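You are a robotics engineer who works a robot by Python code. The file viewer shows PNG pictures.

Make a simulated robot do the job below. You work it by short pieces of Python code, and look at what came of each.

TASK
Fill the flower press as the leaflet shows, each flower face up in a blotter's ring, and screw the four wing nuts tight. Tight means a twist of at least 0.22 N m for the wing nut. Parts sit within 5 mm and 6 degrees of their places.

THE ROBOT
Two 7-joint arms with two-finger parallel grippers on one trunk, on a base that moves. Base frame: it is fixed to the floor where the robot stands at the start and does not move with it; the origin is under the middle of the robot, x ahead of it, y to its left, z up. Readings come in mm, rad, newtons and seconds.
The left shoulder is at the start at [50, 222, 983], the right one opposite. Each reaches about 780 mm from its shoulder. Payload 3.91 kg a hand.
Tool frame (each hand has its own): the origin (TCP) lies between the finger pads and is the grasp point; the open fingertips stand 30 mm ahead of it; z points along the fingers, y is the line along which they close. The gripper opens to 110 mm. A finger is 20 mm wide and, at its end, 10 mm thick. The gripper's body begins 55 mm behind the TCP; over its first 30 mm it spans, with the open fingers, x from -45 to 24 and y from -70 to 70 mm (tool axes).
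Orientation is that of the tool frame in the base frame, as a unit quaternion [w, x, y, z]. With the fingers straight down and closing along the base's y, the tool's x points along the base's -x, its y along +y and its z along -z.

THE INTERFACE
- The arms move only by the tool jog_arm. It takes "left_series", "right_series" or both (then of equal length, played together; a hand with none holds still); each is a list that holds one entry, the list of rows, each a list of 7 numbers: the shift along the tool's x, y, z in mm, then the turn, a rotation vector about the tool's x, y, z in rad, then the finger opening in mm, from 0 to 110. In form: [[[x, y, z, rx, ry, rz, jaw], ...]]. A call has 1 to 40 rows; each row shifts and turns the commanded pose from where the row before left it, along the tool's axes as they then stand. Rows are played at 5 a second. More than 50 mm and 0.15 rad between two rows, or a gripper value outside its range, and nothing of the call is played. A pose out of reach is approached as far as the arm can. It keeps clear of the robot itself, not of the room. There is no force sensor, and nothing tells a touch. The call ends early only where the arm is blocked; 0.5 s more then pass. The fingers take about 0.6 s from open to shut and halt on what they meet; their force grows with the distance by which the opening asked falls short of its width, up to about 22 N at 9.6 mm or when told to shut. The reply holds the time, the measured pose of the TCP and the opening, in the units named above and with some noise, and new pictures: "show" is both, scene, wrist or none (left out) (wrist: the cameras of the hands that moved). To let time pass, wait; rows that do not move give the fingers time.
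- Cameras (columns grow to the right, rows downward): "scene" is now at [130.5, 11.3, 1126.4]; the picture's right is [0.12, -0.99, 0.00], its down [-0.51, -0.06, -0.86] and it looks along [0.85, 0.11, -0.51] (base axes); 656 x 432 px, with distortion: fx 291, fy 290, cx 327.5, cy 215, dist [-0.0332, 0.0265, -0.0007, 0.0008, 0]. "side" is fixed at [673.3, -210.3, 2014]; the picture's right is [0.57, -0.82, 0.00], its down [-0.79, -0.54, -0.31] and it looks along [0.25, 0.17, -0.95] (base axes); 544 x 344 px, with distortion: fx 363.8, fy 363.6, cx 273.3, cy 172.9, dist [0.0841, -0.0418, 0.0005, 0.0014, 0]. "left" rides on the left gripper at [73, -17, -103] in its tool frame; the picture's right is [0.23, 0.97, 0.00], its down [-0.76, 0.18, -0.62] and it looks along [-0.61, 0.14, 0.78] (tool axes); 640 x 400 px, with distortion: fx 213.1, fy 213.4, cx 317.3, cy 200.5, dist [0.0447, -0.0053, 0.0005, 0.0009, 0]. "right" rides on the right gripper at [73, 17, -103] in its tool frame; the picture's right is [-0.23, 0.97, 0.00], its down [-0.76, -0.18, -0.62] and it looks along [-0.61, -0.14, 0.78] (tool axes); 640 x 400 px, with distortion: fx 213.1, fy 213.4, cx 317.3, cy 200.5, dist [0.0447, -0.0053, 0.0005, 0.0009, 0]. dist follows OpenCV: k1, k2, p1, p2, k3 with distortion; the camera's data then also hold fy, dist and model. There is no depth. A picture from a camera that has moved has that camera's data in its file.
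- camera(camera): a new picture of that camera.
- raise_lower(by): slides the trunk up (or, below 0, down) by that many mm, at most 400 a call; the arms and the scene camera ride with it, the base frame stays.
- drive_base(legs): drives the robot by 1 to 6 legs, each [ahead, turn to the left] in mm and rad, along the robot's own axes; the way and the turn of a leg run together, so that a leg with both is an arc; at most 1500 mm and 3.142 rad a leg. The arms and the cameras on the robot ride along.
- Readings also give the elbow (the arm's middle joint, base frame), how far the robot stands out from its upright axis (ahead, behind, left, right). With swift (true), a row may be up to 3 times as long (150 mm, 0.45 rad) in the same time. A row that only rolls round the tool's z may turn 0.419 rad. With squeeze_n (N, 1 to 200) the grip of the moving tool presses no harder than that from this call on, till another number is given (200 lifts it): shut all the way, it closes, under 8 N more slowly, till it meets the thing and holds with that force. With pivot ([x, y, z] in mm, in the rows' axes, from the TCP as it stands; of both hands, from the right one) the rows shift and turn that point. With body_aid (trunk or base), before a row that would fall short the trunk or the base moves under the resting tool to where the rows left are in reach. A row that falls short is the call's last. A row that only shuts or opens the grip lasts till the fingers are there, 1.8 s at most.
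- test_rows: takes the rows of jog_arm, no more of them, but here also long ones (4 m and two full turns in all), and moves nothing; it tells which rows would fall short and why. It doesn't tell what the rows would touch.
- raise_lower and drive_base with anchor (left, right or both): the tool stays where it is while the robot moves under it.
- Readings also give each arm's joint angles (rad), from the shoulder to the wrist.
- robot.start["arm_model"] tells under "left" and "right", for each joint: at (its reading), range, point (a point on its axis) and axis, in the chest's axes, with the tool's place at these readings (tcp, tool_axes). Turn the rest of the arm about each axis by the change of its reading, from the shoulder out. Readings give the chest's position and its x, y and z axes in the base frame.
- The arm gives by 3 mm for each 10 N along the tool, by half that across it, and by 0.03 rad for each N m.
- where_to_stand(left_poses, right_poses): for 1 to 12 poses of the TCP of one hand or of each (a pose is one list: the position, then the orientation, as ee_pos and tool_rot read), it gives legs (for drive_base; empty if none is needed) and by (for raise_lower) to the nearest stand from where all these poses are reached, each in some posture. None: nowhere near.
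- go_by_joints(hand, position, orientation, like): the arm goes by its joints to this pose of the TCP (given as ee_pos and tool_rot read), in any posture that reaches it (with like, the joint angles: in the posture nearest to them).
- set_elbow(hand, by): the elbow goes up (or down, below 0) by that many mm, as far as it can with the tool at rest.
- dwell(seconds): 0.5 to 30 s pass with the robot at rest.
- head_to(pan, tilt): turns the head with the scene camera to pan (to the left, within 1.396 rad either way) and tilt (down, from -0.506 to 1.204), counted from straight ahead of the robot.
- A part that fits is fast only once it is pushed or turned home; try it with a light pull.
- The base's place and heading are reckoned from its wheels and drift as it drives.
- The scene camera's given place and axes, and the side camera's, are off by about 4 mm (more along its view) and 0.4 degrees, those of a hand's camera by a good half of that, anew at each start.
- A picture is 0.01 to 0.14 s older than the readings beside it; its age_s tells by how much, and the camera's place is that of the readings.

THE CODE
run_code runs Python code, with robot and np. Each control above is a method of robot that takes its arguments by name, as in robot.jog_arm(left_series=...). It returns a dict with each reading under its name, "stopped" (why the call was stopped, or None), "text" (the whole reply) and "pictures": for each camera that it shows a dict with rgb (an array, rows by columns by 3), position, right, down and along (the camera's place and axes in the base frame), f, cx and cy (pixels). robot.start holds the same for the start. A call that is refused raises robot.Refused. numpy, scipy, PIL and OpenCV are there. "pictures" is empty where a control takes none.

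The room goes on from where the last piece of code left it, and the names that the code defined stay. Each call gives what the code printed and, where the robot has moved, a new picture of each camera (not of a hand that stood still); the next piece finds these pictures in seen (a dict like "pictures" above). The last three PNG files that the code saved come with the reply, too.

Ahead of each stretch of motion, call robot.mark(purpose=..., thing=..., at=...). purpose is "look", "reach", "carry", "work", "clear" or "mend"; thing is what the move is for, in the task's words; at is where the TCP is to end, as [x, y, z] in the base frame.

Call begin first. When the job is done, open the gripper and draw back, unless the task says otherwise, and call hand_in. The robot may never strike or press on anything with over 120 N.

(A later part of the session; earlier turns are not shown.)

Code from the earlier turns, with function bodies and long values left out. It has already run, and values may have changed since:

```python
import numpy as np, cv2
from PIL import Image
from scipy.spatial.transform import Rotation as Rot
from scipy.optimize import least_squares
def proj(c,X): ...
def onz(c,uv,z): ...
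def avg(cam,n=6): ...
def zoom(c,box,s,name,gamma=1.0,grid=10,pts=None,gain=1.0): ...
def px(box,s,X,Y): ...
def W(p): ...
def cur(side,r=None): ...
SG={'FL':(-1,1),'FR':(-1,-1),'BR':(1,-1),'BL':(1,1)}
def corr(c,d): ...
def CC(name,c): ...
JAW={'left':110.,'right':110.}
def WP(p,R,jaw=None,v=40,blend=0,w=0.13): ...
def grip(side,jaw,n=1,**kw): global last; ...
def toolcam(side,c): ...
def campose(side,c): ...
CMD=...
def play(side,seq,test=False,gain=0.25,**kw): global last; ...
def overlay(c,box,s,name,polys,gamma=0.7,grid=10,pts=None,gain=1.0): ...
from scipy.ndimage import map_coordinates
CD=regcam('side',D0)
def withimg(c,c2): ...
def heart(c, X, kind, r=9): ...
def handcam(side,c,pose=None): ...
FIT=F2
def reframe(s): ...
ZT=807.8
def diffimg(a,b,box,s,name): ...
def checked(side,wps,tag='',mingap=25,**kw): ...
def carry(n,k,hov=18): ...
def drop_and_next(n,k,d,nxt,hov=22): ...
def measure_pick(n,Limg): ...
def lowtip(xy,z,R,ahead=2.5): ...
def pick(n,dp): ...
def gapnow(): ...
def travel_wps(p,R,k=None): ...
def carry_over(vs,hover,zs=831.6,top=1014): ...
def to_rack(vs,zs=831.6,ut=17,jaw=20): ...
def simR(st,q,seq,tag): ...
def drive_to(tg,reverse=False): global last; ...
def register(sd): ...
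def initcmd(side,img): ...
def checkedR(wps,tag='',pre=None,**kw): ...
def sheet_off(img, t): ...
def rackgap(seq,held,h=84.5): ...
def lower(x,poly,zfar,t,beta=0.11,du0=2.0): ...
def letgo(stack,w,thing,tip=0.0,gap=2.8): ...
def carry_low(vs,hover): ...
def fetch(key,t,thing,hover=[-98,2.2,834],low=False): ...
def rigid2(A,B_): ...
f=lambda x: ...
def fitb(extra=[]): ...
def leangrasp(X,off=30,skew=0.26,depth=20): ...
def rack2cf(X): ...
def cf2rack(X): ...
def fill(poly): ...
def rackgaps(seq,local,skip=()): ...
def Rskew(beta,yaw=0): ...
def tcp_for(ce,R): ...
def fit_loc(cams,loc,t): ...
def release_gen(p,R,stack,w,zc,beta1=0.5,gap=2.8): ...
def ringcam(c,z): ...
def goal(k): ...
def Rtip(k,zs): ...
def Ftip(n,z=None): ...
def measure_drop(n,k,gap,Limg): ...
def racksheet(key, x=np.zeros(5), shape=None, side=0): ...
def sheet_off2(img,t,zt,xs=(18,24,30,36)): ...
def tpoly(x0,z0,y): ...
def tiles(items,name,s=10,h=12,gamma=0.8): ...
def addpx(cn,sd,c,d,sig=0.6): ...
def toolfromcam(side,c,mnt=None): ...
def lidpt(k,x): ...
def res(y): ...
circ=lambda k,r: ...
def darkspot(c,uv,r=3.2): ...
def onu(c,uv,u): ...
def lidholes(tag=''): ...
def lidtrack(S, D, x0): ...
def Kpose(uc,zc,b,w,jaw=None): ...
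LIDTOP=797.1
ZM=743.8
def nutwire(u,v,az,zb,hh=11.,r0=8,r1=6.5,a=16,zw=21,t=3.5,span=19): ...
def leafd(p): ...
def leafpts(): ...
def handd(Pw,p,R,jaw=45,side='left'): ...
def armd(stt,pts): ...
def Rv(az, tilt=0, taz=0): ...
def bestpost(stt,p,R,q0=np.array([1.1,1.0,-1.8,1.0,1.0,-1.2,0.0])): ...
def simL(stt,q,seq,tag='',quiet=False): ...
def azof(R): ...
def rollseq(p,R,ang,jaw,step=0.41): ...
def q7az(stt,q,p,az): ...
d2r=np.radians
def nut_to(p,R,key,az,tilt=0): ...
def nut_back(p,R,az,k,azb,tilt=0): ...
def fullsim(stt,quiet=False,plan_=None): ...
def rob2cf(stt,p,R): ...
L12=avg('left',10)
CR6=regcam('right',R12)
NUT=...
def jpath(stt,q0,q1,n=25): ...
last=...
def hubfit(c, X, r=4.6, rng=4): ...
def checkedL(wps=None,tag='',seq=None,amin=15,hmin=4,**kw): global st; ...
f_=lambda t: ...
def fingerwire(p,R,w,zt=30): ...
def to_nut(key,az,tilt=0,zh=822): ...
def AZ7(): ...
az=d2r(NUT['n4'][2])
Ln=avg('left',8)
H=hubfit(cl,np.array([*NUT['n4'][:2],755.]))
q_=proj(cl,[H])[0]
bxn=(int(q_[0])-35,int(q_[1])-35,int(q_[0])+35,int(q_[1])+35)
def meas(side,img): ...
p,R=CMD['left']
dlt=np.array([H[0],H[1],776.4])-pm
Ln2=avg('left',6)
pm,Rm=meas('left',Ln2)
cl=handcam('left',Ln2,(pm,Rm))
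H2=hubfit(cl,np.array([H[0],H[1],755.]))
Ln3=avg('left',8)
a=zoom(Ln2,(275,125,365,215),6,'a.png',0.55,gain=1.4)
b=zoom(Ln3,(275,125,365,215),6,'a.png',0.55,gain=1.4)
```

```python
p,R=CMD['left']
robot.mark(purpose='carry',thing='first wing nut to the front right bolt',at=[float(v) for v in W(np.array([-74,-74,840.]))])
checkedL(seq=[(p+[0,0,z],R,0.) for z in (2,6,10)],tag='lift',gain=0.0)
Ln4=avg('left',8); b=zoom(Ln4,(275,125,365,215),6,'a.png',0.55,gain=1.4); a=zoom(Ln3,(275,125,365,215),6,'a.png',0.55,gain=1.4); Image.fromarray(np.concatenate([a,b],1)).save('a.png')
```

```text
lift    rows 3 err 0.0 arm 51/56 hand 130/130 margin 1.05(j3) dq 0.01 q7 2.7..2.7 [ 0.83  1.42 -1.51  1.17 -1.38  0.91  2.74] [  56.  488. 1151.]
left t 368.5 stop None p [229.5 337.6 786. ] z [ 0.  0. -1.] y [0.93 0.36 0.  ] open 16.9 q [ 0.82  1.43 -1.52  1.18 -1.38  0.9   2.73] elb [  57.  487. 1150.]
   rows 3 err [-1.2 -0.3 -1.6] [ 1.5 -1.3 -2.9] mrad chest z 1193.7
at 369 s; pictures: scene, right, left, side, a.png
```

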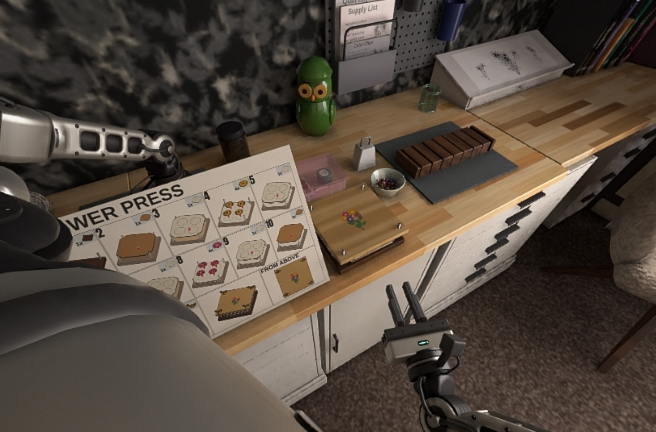

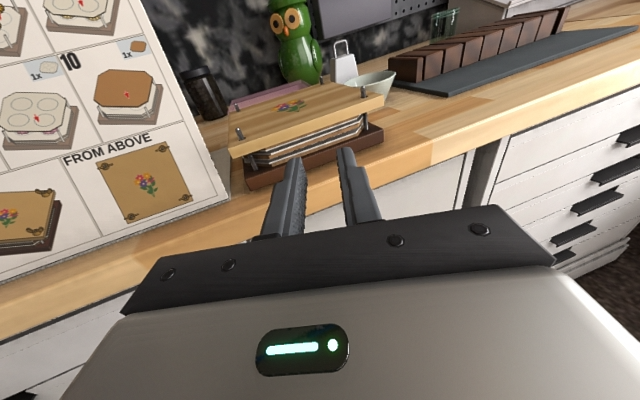

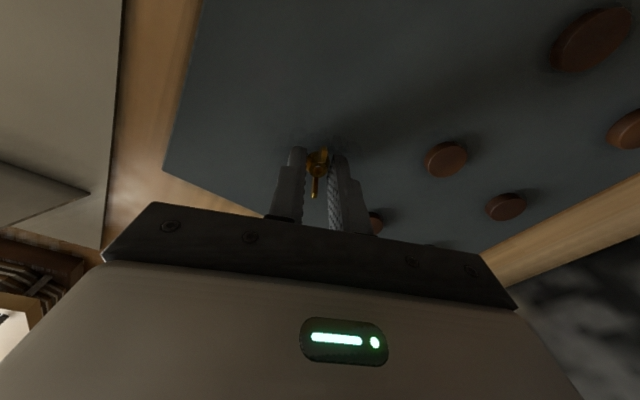

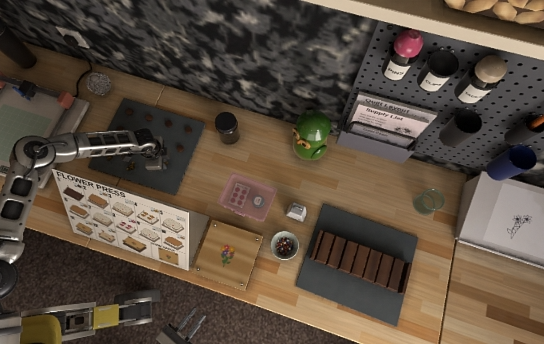

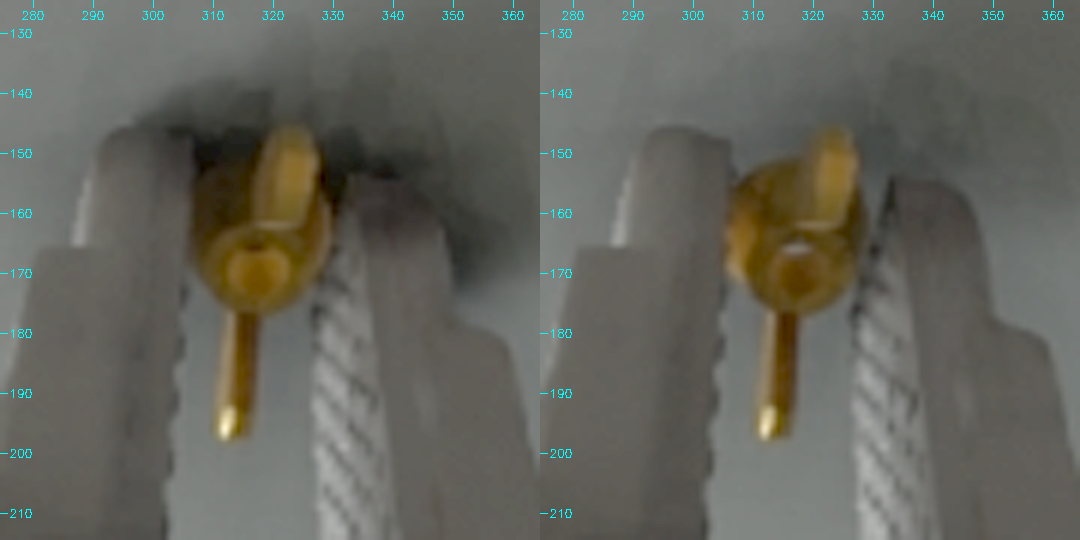

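```python
def to_bolt(k,azb,zc,tilt=0,off=(0,0)):
    p,R=CMD['left']; az=azof(R); az+=2*np.pi*round((AZ7()+0.6-az)/(2*np.pi)); g=SG[k]; Rb=Rv(azb,tilt,azb); f=lambda t:Rv(az+(azb-az)*t,tilt,az+(azb-az)*t)
    pb=np.array([74*g[0]+off[0],74*g[1]+off[1],zc-30.])-30*Rb[:,2]
    w=[WP([p[0],p[1],835],R,v=25,blend=20)]
    if p[1]>380: w.append(WP([max(p[0],235),310,875],f(0.15),blend=60))
    w.append(WP([220,10,890],f(0.55),blend=70))
    if k[1]=='L': w.append(WP([pb[0]+25,-25,890],f(0.95),blend=40))
    return w+[WP(pb+[0,0,28],Rb,blend=15),WP(pb,Rb,v=15)]
azb=d2r(55)
checkedL(to_bolt('FR',azb,860,off=(2,1)),'carry',gain=0.0)
La=avg('left',10); Ra=avg('right',10); pm,Rm=meas('left',La); print(pm)
cl=handcam('left',La,(pm,Rm)); overlay(cl,(275,115,365,205),10,'a.png',[[[90*a-0.6,90*b+0.3,LIDTOP] for a,b in SG.values()]],pts=np.array([[-74,-74,ZT],[-74,-74,LIDTOP]]),gamma=0.6)
overlay(withimg(CR6,Ra),(330,40,400,105),14,'b.png',nutwire(pm[0],pm[1],azb,pm[2]-33.3,r0=8.7,a=14.8,zw=21.3),pts=np.array([[-74,-74,ZT]]),gamma=0.7)
```

```text
carry   rows 21 err 0.0 arm 56/69 hand 43/108 margin 0.25(j4) dq 0.26 q7 2.3..2.8 [ 1.25  0.4  -1.49  1.1  -1.82  1.39  2.78] [ -20.  205. 1105.]
left t 373.1 stop None p [-73.  -72.3 856.7] z [ 0. -0. -1.] y [ 0.82 -0.57  0.  ] open 16.9 q [ 1.27  0.41 -1.56  1.12 -1.78  1.35  2.81] elb [ -17.  204. 1112.]
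   rows 21 err [-1.   0.7 -3.3] [-3.1 -3.3  2.8] mrad chest z 1196.4
[-73.44 -72.76 857.42]
at 373 s; pictures: scene, left, side, a.png, b.png
```

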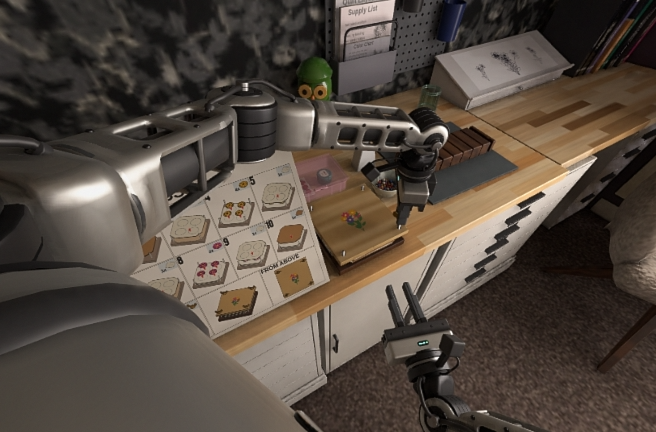

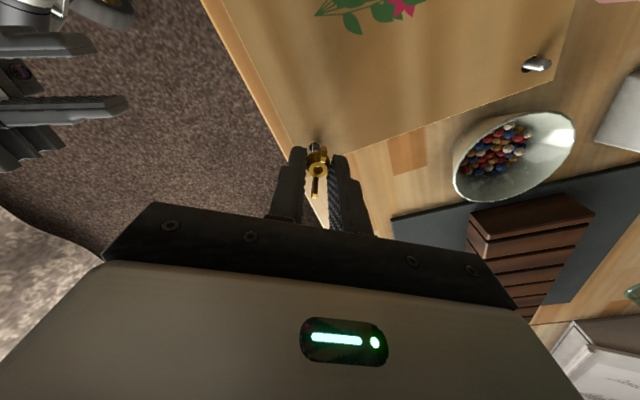

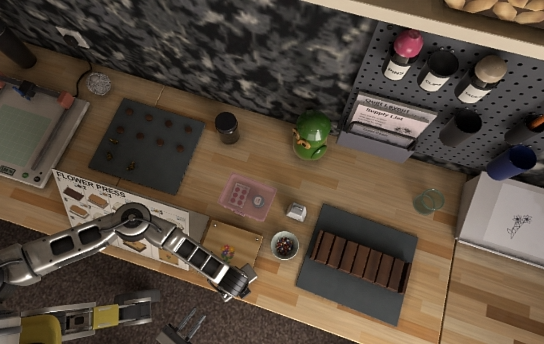

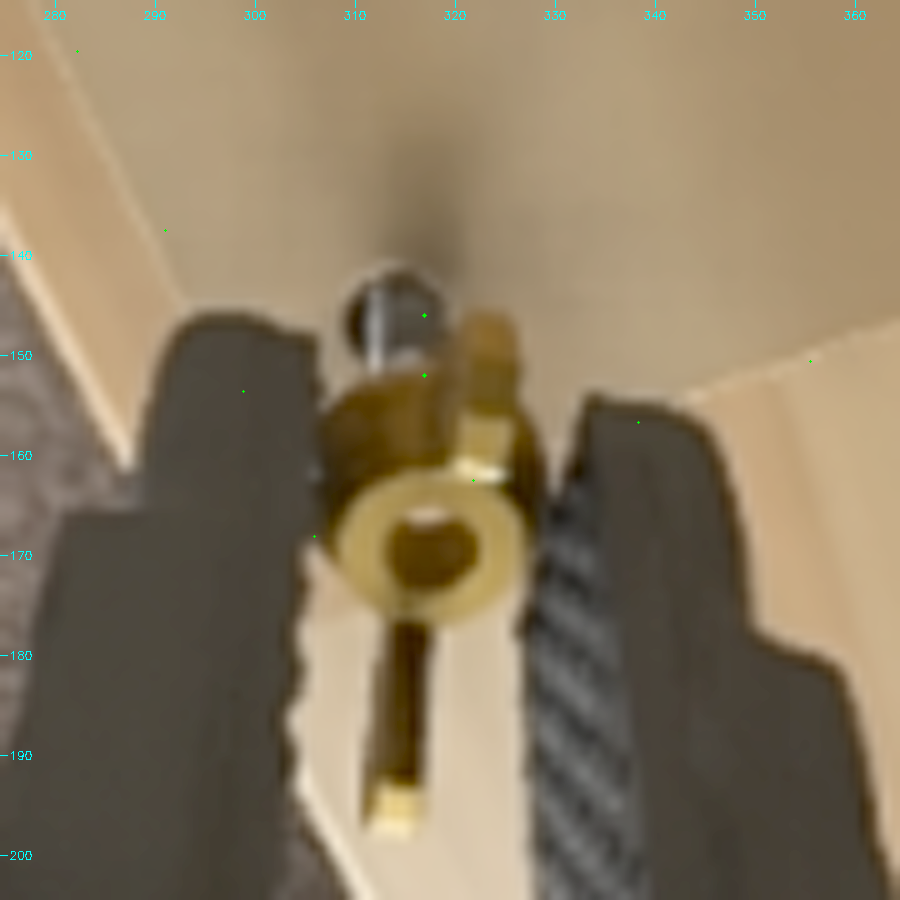

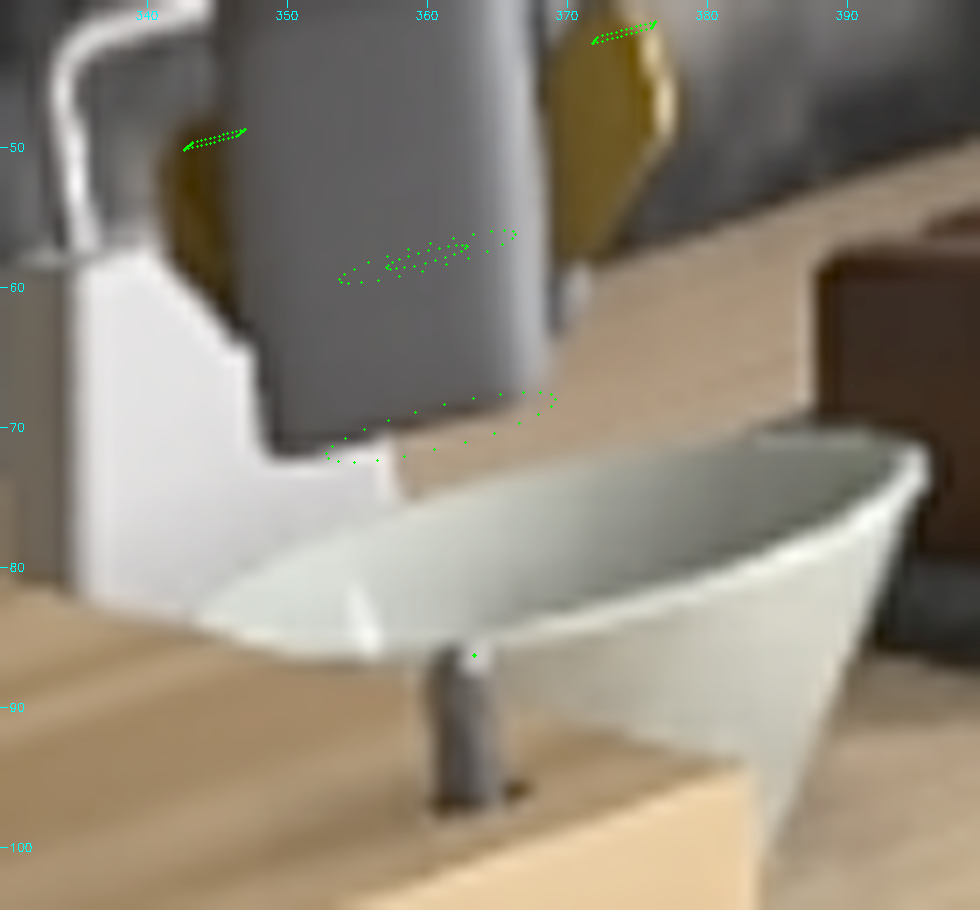

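```python
def tcam(img): return corr(toolcam('left',img),FIT['left'])
tc=tcam(La); hb=onz(tc,np.array([px((275,115),10,432,548)]),21.3); print('nut in tool',hb)
bl=onz(tc,np.array([px((275,115),10,408,313)]),pm[2]-796.5); print('bolt in tool',bl,'by readings',Rm.T@(np.array([-74,-74,796.5])-pm))
p,R=CMD['left']; dxy=Rm@[bl[0]-hb[0],bl[1]-hb[1],0]; dz=(ZT+2.0+32.3)-pm[2]; print(dxy,dz)
checkedL([WP(p+[dxy[0],dxy[1],dz],R,v=7)],'near',gain=0.0)
Lb=avg('left',10); Rb=avg('right',10); pm,Rm=meas('left',Lb); print(pm)
cl=handcam('left',Lb,(pm,Rm)); overlay(cl,(275,115,365,205),10,'a.png',[[[90*a-0.6,90*b+0.3,LIDTOP] for a,b in SG.values()]],pts=np.array([[-74,-74,ZT],[-74,-74,LIDTOP]]),gamma=0.6)
overlay(withimg(CR6,Rb),(330,45,400,110),14,'b.png',nutwire(pm[0],pm[1],azb,pm[2]-32.3,r0=8.7,a=14.8,zw=21.3),pts=np.array([[-74,-74,ZT]]),gamma=0.7)
```

```text
nut in tool [ 0.13  0.21 21.3 ]
bolt in tool [-1.58 -1.34 60.92] by readings [-1.2  -0.11 60.92]
[-2.25 -0.52 -0.01] -15.320409965088402
near    rows 3 err 0.0 arm 73/73 hand 105/105 margin 0.66(j6) dq 0.03 q7 2.8..2.8 [ 1.25  0.38 -1.56  1.06 -1.78  1.33  2.78] [ -25.  201. 1107.]
left t 374.1 stop None p [-73.9 -72.4 842.4] z [ 0. -0. -1.] y [ 0.82 -0.57  0.  ] open 16.9 q [ 1.24  0.39 -1.57  1.08 -1.79  1.32  2.79] elb [ -21.  202. 1106.]
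   rows 3 err [ 0.3  1.1 -2.3] [-3.1 -3.3  2.8] mrad chest z 1196.3
[-74.93 -72.25 841.06]
at 374 s; pictures: scene, left, side, a.png, b.png
```

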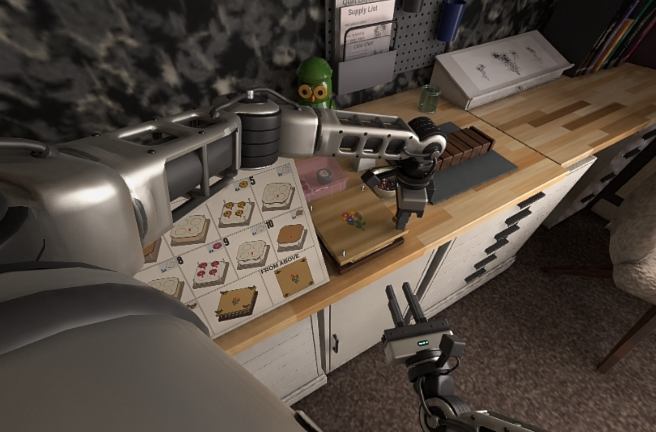

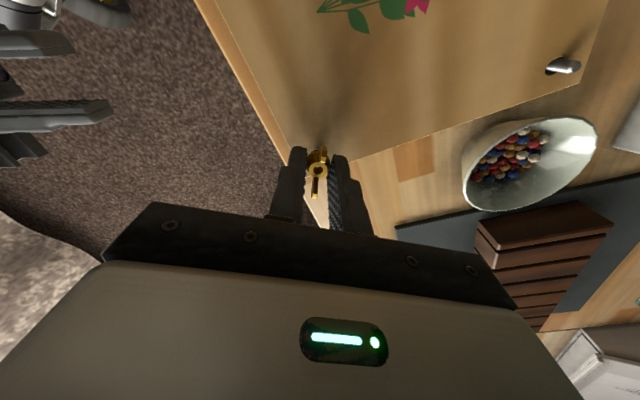

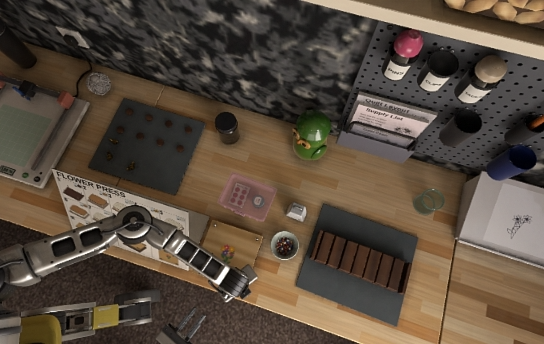

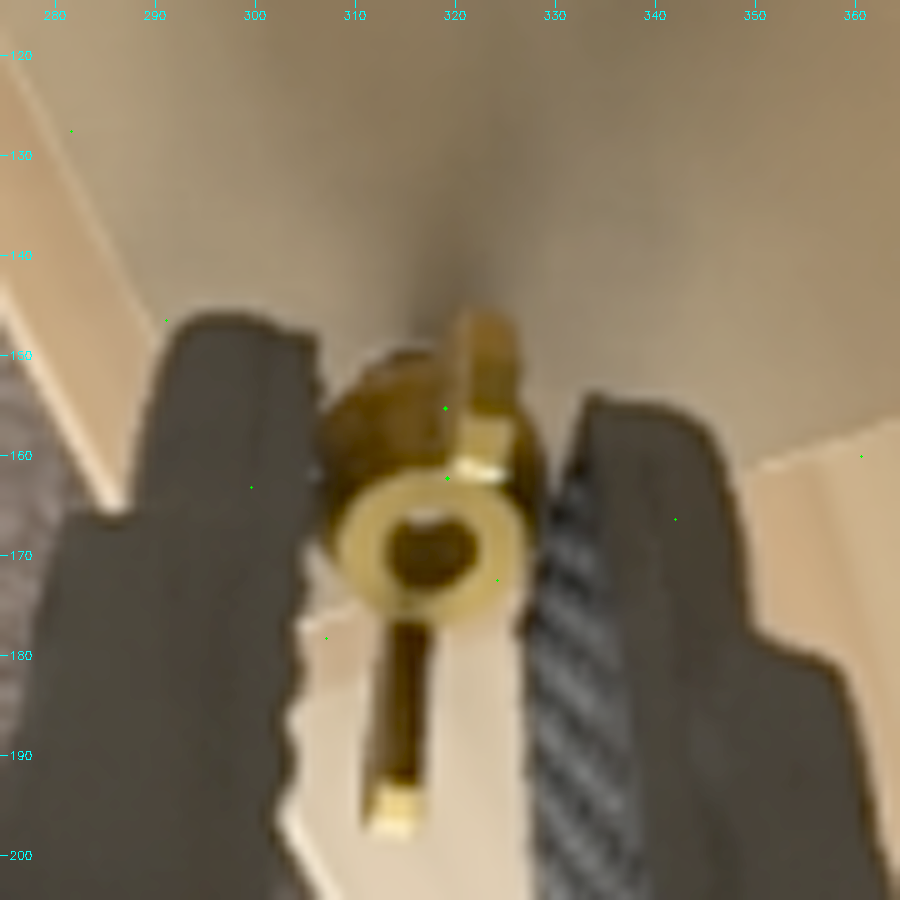

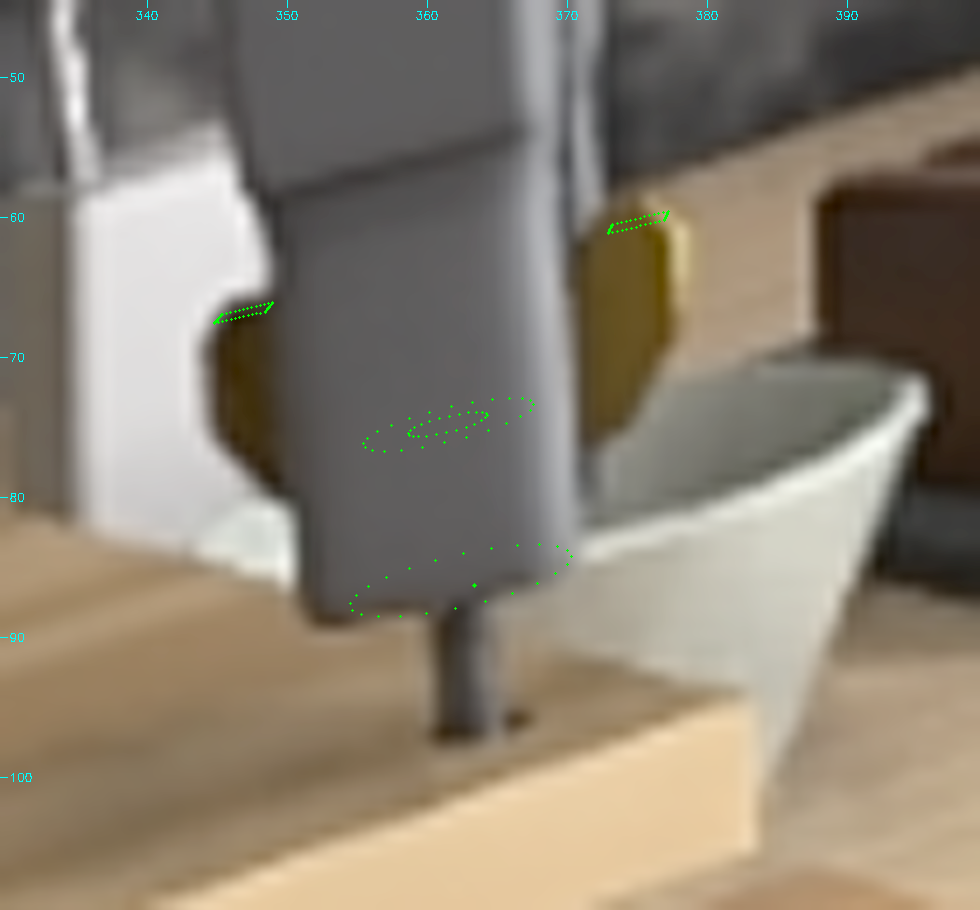

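```python
p,R=CMD['left']
play('left',[(p+[0.2,-0.3,-z],R,0.) for z in (1.5,3,4)],gain=0.0)
Lc=avg('left',10); Rc=avg('right',10); pm,Rm=meas('left',Lc); print(pm)
cl=handcam('left',Lc,(pm,Rm)); a=overlay(cl,(275,125,365,205),6,'a.png',[],gamma=0.6)
b=overlay(withimg(CR6,Rc),(330,45,410,105),8,'a.png',nutwire(pm[0],pm[1],azb,pm[2]-32.3,r0=8.7,a=14.8,zw=21.3)[3:],pts=np.array([[-74,-74,ZT]]),gamma=0.7)
Image.fromarray(np.concatenate([a,b],1)).save('a.png')
```

```text
left t 374.9 stop None p [-74.1 -73.2 839.4] z [ 0. -0. -1.] y [ 0.82 -0.57  0.  ] open 16.9 q [ 1.24  0.39 -1.57  1.07 -1.79  1.32  2.79] elb [ -24.  202. 1105.]
   rows 3 err [-0.1  0.6 -1.3] [-3.1 -3.3  2.8] mrad chest z 1196.3
[-74.82 -72.81 838.99]
at 375 s; pictures: scene, side, a.png
```

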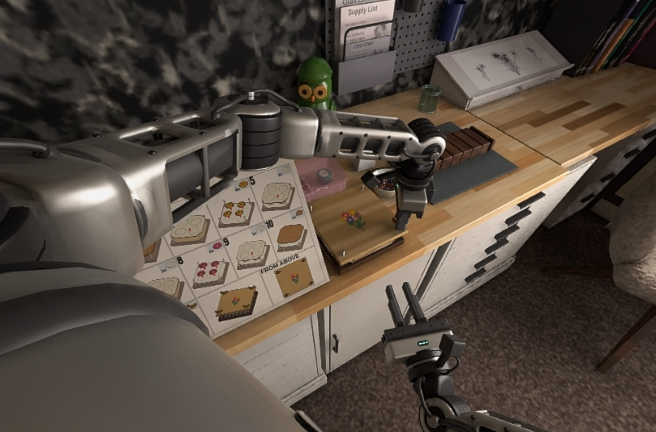

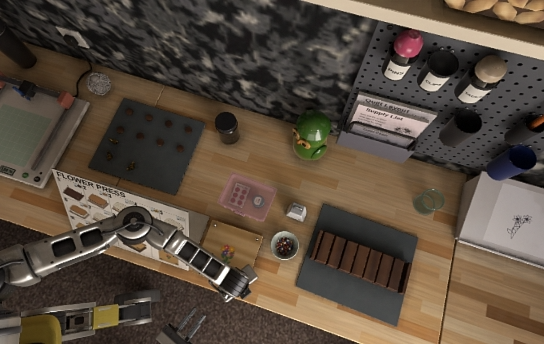

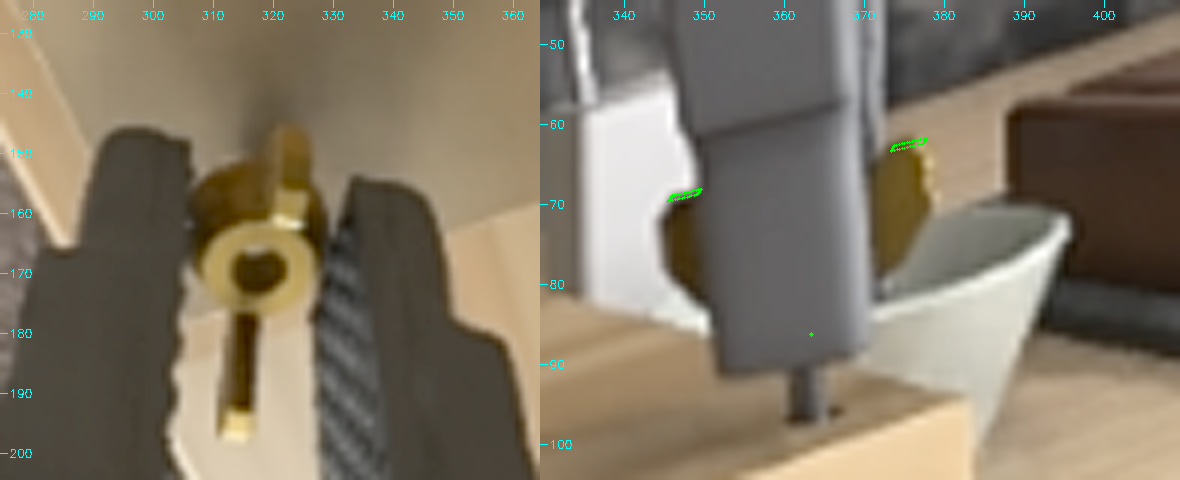

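```python
def rolls(ang,jaw,step=0.41,ease=True):
    a=abs(ang); n=int(np.ceil((a+ (0.4 if ease else 0))/step)); w=np.ones(n)
    if ease and n>3: w[0]=w[-1]=0.55
    w=w/w.sum()*a
    while w.max()>0.418: n+=1; w=np.ones(n); w[0]=w[-1]=0.55; w=w/w.sum()*a
    return [[0.,0.,0.,0.,0.,float(np.sign(ang)*x),float(jaw)] for x in w]
def rawL(rows,**kw):
    global last
    p,R=CMD['left']
    for i in range(0,len(rows),40):
        last=robot.jog_arm(left_series=[rows[i:i+40]],**kw)
        if last['stopped']: print('STOPPED',last['stopped']); break
    for r in rows: p=p+R@np.array(r[:3]); R=R@Rot.from_rotvec(r[3:6]).as_matrix()
    CMD['left']=(p,R); JAW['left']=rows[-1][6]; pc,Rc_=cur('left')
    print('t',last['time_s'],'p',pc.round(1),'err',(pc-p).round(1),'rot err mrad',(Rot.from_matrix(R.T@Rc_).as_rotvec()*1000).round(0),'az',round(np.degrees(azof(Rc_))),'open',last['left_opening'],'q',np.round(last['left_joint angles'],2))
def look(k='FR',n=8,name='a.png'):
    L=avg('left',n); Rr_=avg('right',n); pm,Rm=meas('left',L); g=SG[k]; cr=withimg(CR6,Rr_); q=proj(cr,[[74*g[0],74*g[1],810]])[0]
    a=zoom(L,(272,122,368,212),6,name,0.6); bx=(int(q[0])-32,int(q[1])-32,int(q[0])+32,int(q[1])+28); b=overlay(cr,bx,9,name,[],pts=np.array([[74*g[0],74*g[1],z] for z in (LIDTOP,ZT)]),gamma=0.7)
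    Image.fromarray(np.concatenate([a,b],1)).save(name); print('measured',pm.round(2)); return L,Rr_
robot.mark(purpose='work',thing='screw the front right wing nut down',at=[float(v) for v in W(np.array([-74,-74,832.]))])
rawL(rolls(5.6,0,step=0.33))
Ld,Rd=look()
```

```text
t 379.1 p [-74.2 -73.1 839.5] err [-0.1  0.7 -1.2] rot err mrad [-6.  2. -0.] az 94 open 16.9 q [ 1.32  0.38 -1.73  1.07 -1.66  1.24 -2.8 ]
measured [-75.5  -73.42 838.15]
at 379 s; pictures: scene, left, side, a.png
```

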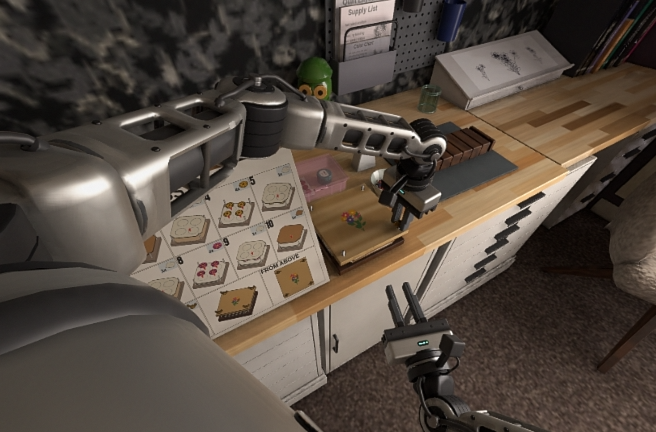

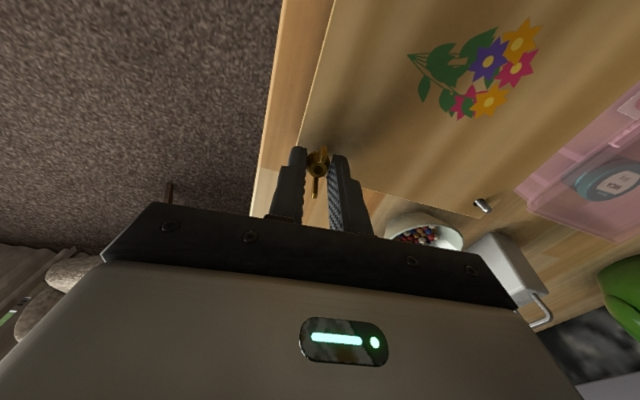

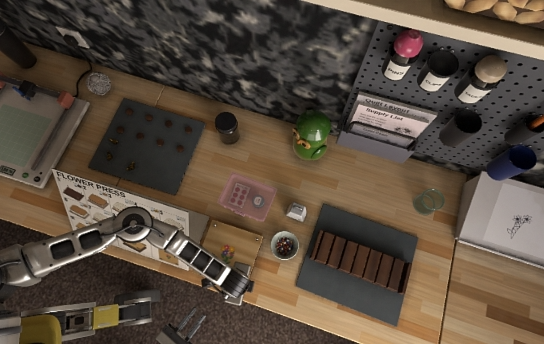

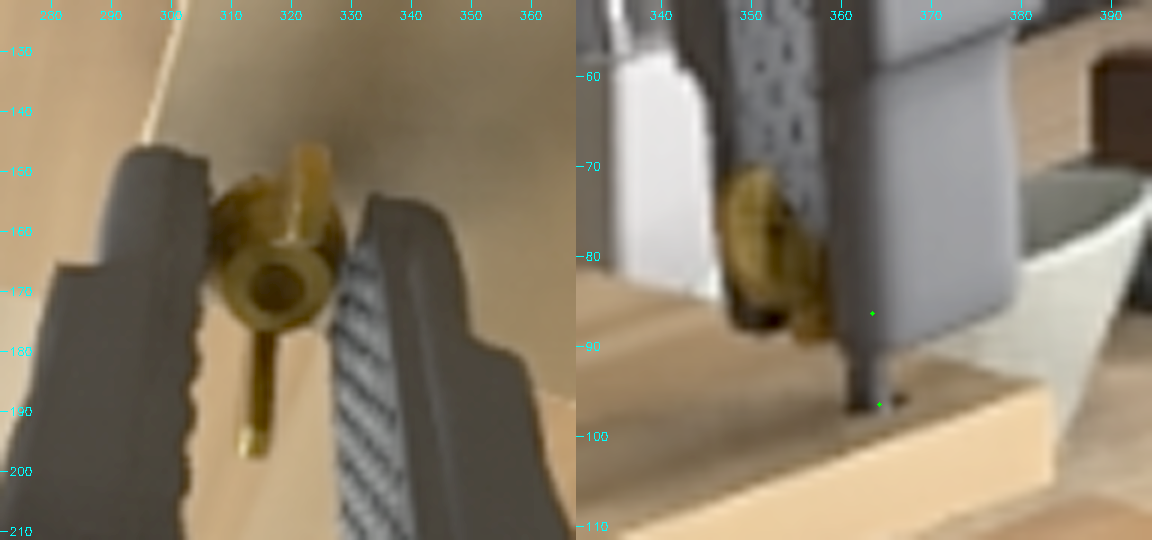

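```python
rawL([[0,0,-2.,0,0,0,0.],[0,0,-2.,0,0,0,0.]])
Le,Re=look()
a=zoom(Rd,(335,55,400,135),7,'b.png',0.7); b=zoom(Re,(335,55,400,135),7,'b.png',0.7); Image.fromarray(np.concatenate([a,b],1)).save('b.png')
```

```text
t 379.8 p [-75.1 -73.  842.6] err [-1.1  0.8 -2.1] rot err mrad [-4.  1. -0.] az 94 open 16.9 q [ 1.33  0.38 -1.73  1.07 -1.66  1.25 -2.8 ]
measured [-74.61 -73.36 841.99]
at 380 s; pictures: scene, left, side, a.png, b.png
```

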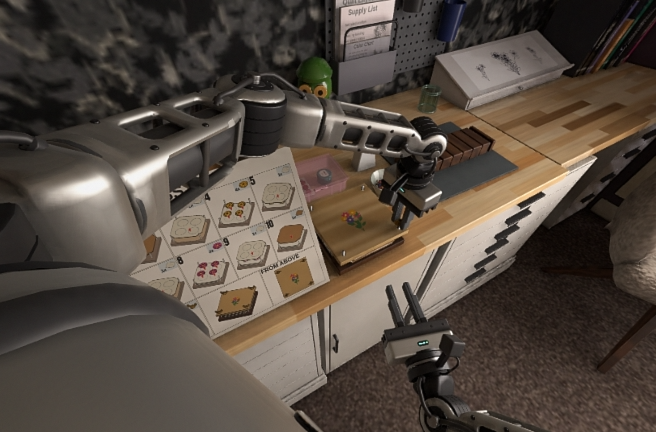

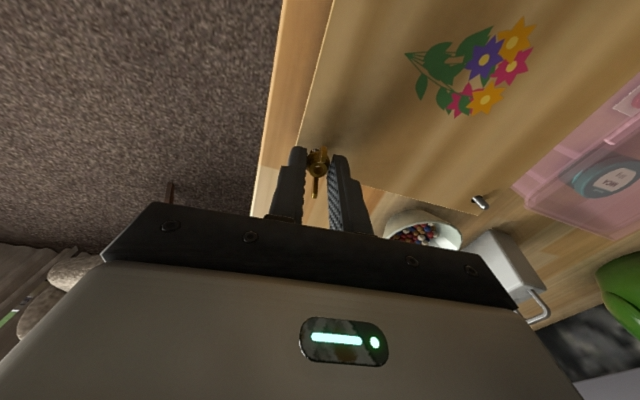

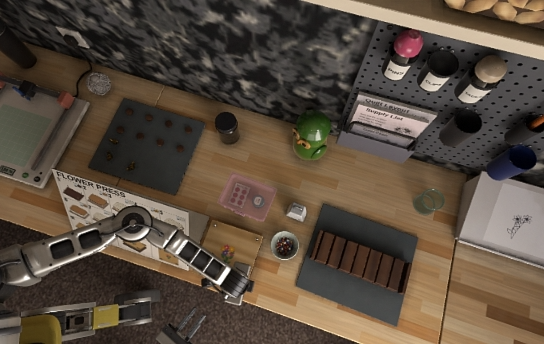

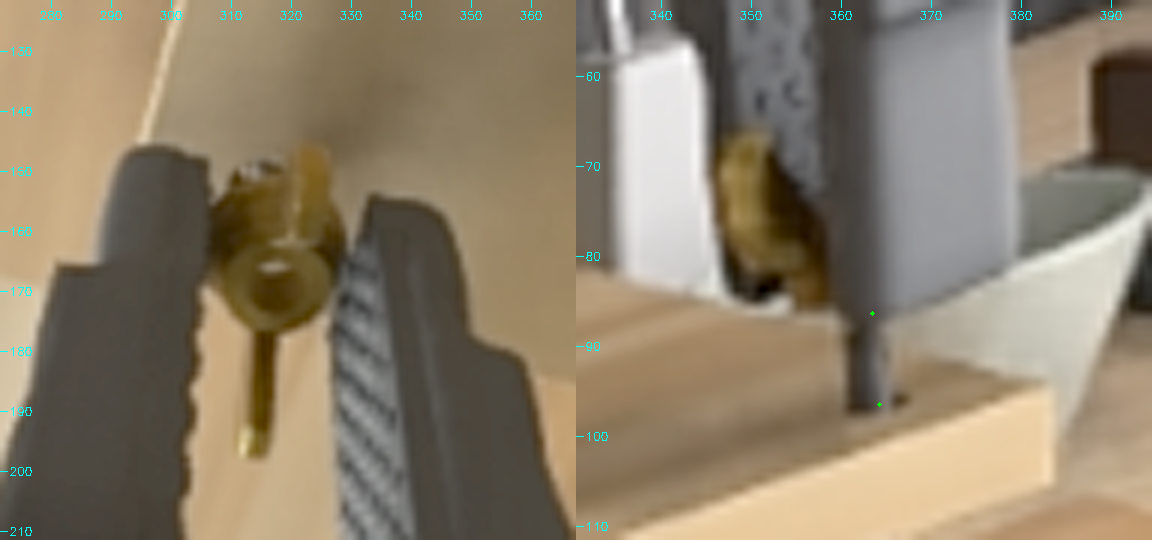

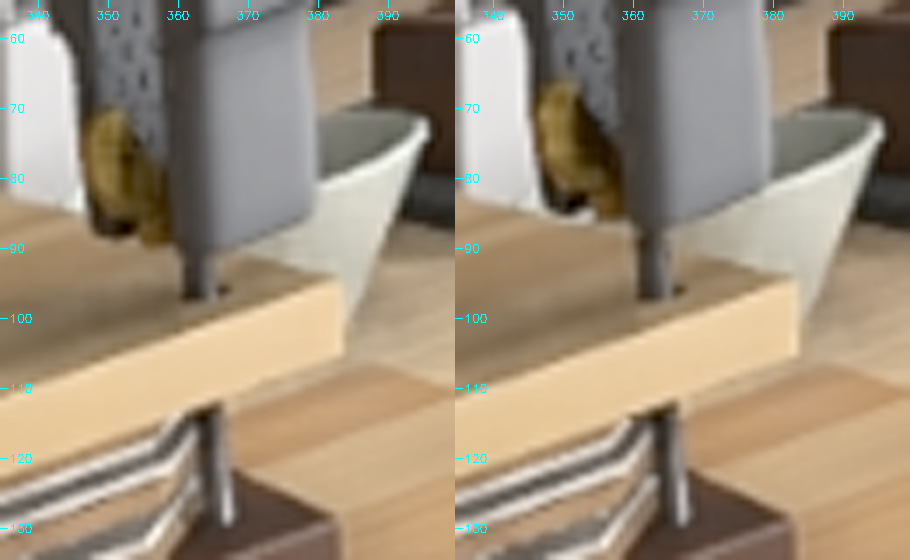

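```python
robot.mark(purpose='mend',thing='front right wing nut (thread had not caught)',at=[float(v) for v in W(np.array([-74,-74,835.]))])
rawL(rolls(-5.6,0)+[[0,0,z,0,0,0,0.] for z in (2.5,2.5,2.,1.)])
Lf,Rf_=look()
def vshift(A,B,box,rng=10):
    x0,y0,x1,y1=box; a=A['rgb'].astype(np.float32); b=B['rgb'].astype(np.float32); X,Y=np.meshgrid(np.arange(x0,x1),np.arange(y0,y1)); T=a[y0:y1,x0:x1]
    f=lambda d:(np.stack([map_coordinates(b[...,k],[Y+d[1],X+d[0]],order=1) for k in range(3)],-1)-T).ravel()
    d0=min(((np.abs(f((0,y))).mean(),y) for y in np.arange(-rng,rng+.1,0.5)))[1]; s=least_squares(f,[0.01,d0],loss='soft_l1',f_scale=10,diff_step=None); return s.x.round(2)
print('finger step shift vs first seat (px)',vshift(Rc,Rf_,(351,52,370,64)))
```

```text
t 384.0 p [-75.  -72.5 834. ] err [-0.9  1.4 -2.7] rot err mrad [-3.  5.  4.] az 55 open 16.9 q [ 1.24  0.38 -1.58  1.06 -1.78  1.31  2.78]
measured [-75.6  -73.03 834.  ]
finger step shift vs first seat (px) [-0.05  5.8 ]
at 384 s; pictures: scene, left, side, a.png
```

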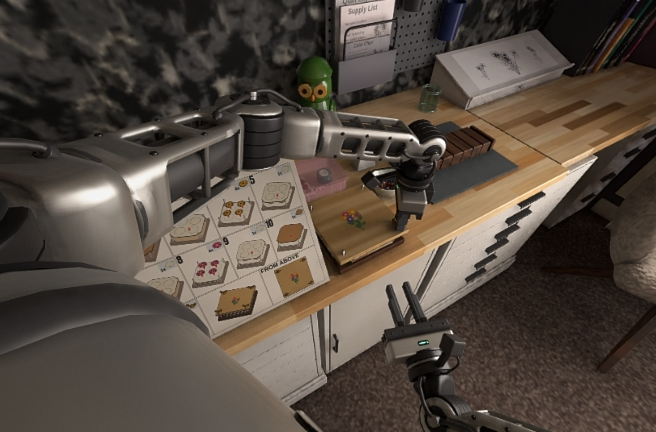

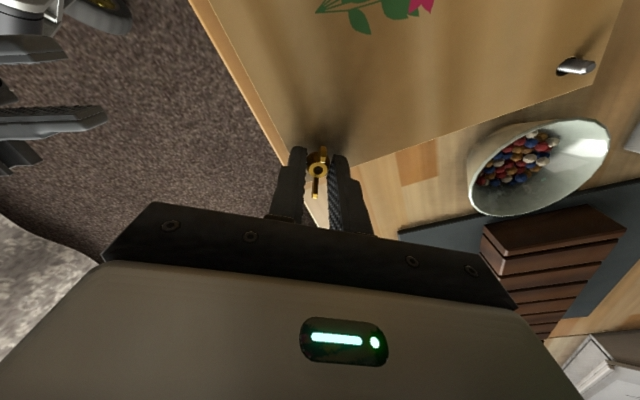

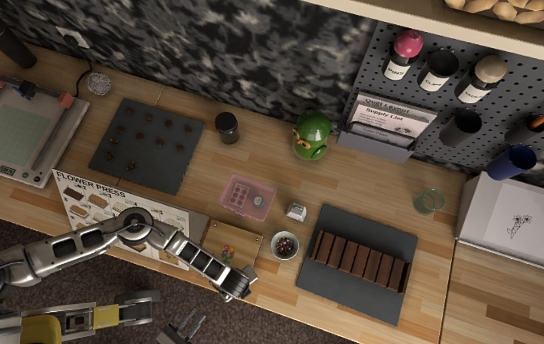

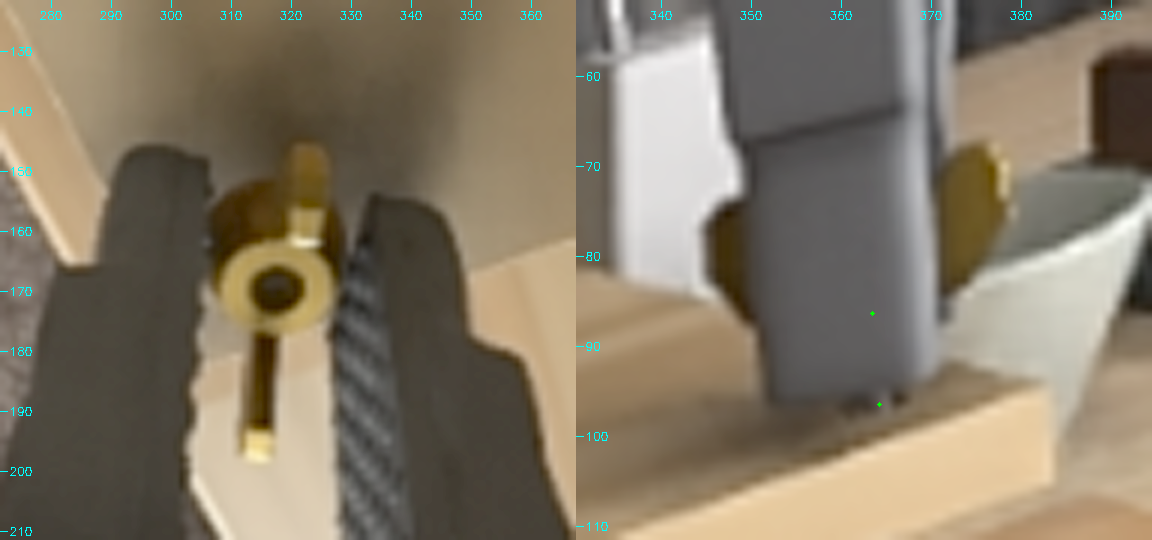

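```python
rawL([[0,0,z,0,0,0,0.] for z in (2.,2.,1.)])
Lg,Rg=look()
print('finger step shift (px)',vshift(Rf_,Rg,(351,58,370,70)),'wing',vshift(Rf_,Rg,(372,64,381,76)),'lid',vshift(Rf_,Rg,(372,90,388,108),3))
print('nut in hand shift',vshift(Lf,Lg,(310,161,326,178),3))
```

```text
t 384.7 p [-74.2 -73.6 833. ] err [-0.2  0.2  1.3] rot err mrad [-3.  5.  4.] az 55 open 16.9 q [ 1.24  0.38 -1.58  1.05 -1.78  1.31  2.78]
measured [-74.42 -72.64 832.5 ]
finger step shift (px) [0.5  1.57] wing [0.65 1.7 ] lid [0.15 0.43]
nut in hand shift [-0.7  -0.42]
at 385 s; pictures: scene, side, a.png
```

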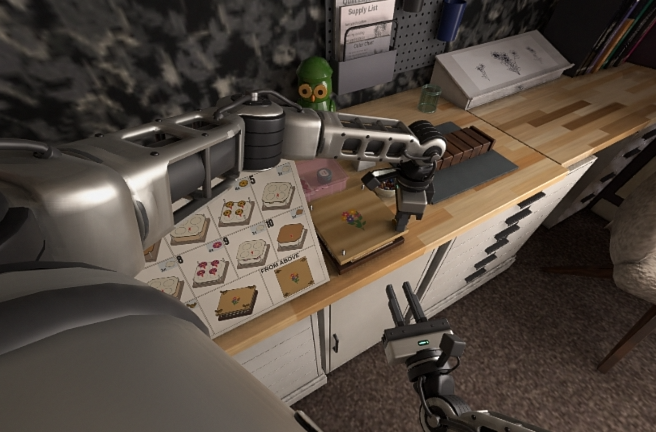

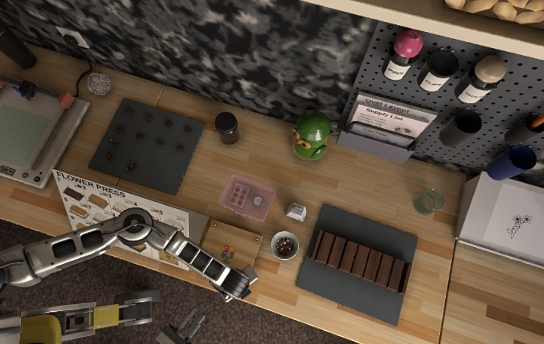

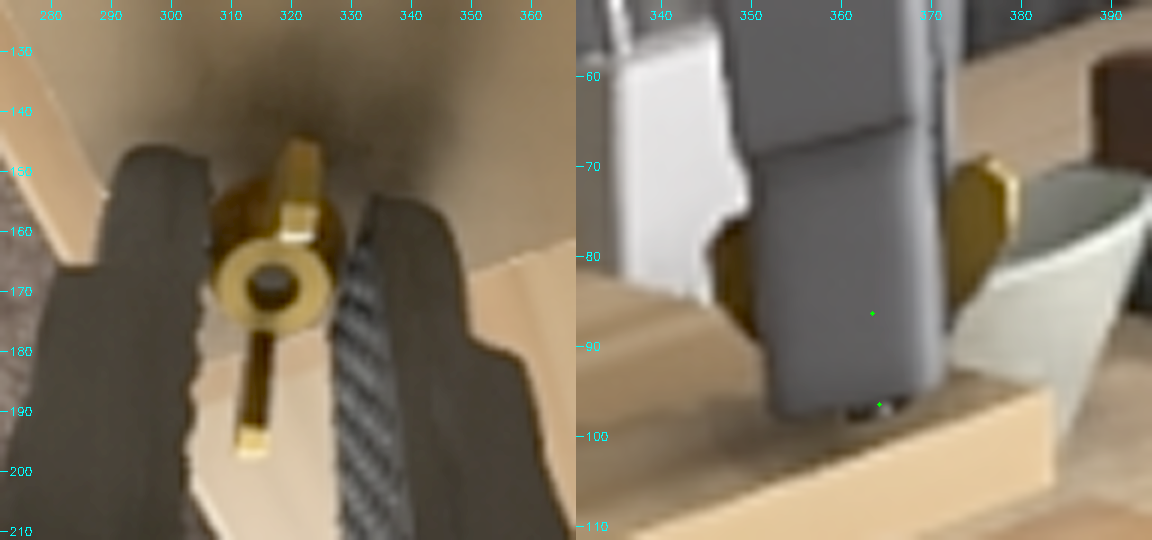

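```python
robot.mark(purpose='work',thing='screw the front right wing nut down',at=[float(v) for v in W(np.array([-74,-74,830.]))])
rawL(rolls(np.pi,0,step=0.36))
Lh,Rh=look()
print('finger step shift (px)',vshift(Rg,Rh,(351,59,370,71)),'wing',vshift(Rg,Rh,(372,66,381,78)),'lid',vshift(Rg,Rh,(372,90,388,108),3),'bowl',vshift(Rg,Rh,(383,55,400,90),3))
print('nut in hand shift',vshift(Lg,Lh,(310,161,326,178),3))
```

```text
t 387.1 p [-73.6 -72.3 833.4] err [0.5 1.5 1.7] rot err mrad [ 2. -3. -0.] az -125 open 16.9 q [ 1.29  0.37 -1.69  1.05 -1.7   1.26 -0.35]
measured [-74.38 -72.5  833.45]
finger step shift (px) [-0.42  0.87] wing [-0.    0.23] lid [ 0.02 -0.07] bowl [-0.   -0.05]
nut in hand shift [ 0.86 -5.9 ]
at 387 s; pictures: scene, left, side, a.png
```

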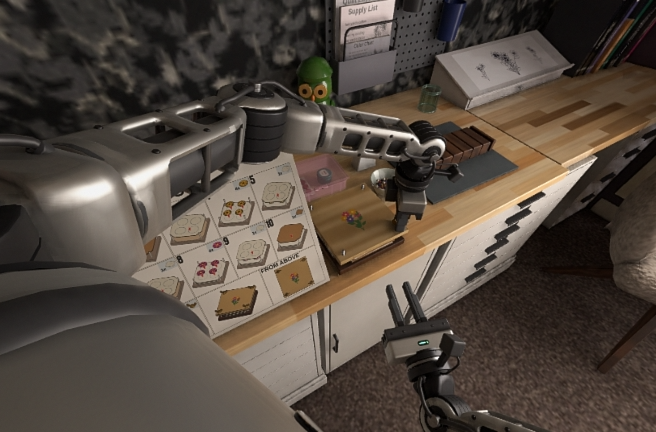

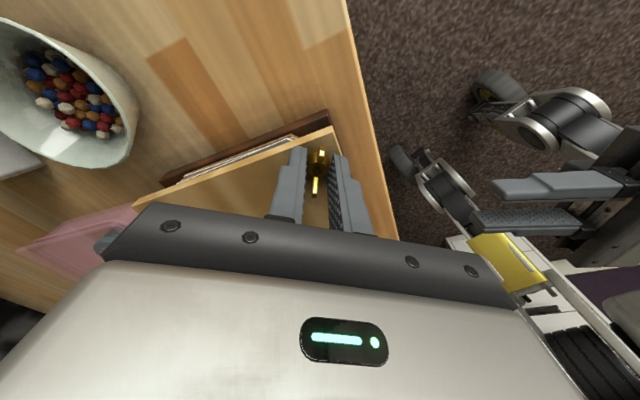

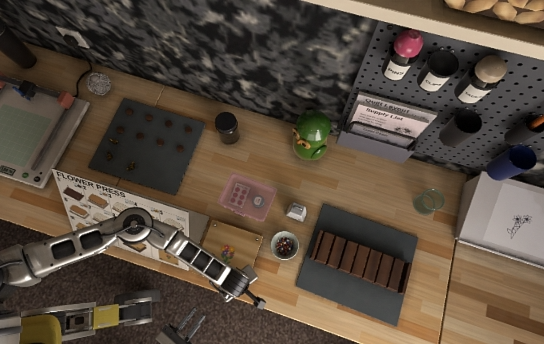

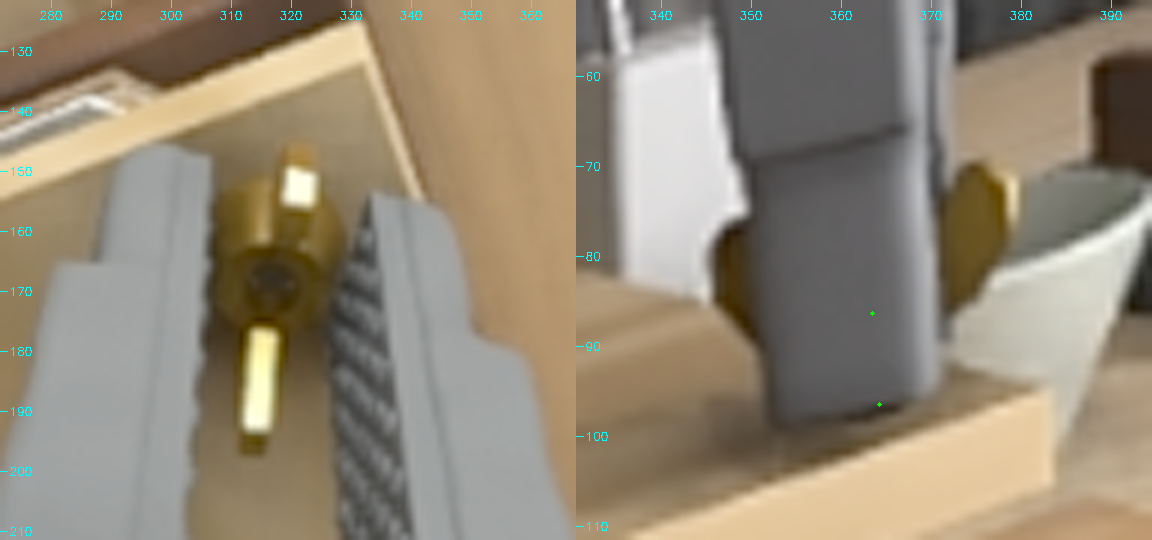

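```python
rawL(rolls(2.45,0)); Li=avg('left',6); Ri_=avg('right',8); pm0,_=meas('left',Li); print(pm0)
rawL([[0,0,-2.5,0,0,0,0.],[0,0,-2.5,0,0,0,0.]])
Lj,Rj=look()
print('finger step shift (px)',vshift(Ri_,Rj,(358,59,378,71)),'wing',vshift(Ri_,Rj,(346,72,358,90)),'lid',vshift(Ri_,Rj,(372,92,388,108),3),'base',vshift(Ri_,Rj,(365,120,386,142),3))
a=zoom(Ri_,(335,55,400,135),7,'b.png',0.7); b=zoom(Rj,(335,55,400,135),7,'b.png',0.7); Image.fromarray(np.concatenate([a,b],1)).save('b.png')
```

```text
t 388.9 p [-73.9 -72.6 832.9] err [0.2 1.2 1.2] rot err mrad [-6. -1. -5.] az 95 open 16.9 q [ 1.32  0.37 -1.74  1.06 -1.66  1.23 -2.79]
[-74.47 -73.23 832.22]
t 389.4 p [-73.8 -72.5 832.9] err [ 0.2  1.3 -3.8] rot err mrad [-4. -2. -6.] az 95 open 16.9 q [ 1.32  0.38 -1.74  1.06 -1.66  1.23 -2.79]
measured [-74.5  -73.19 832.25]
finger step shift (px) [-0.22 -0.59] wing [-0.11  0.29] lid [-0.23 -0.33] base [-0.07 -0.27]
at 389 s; pictures: scene, left, side, a.png, b.png
```

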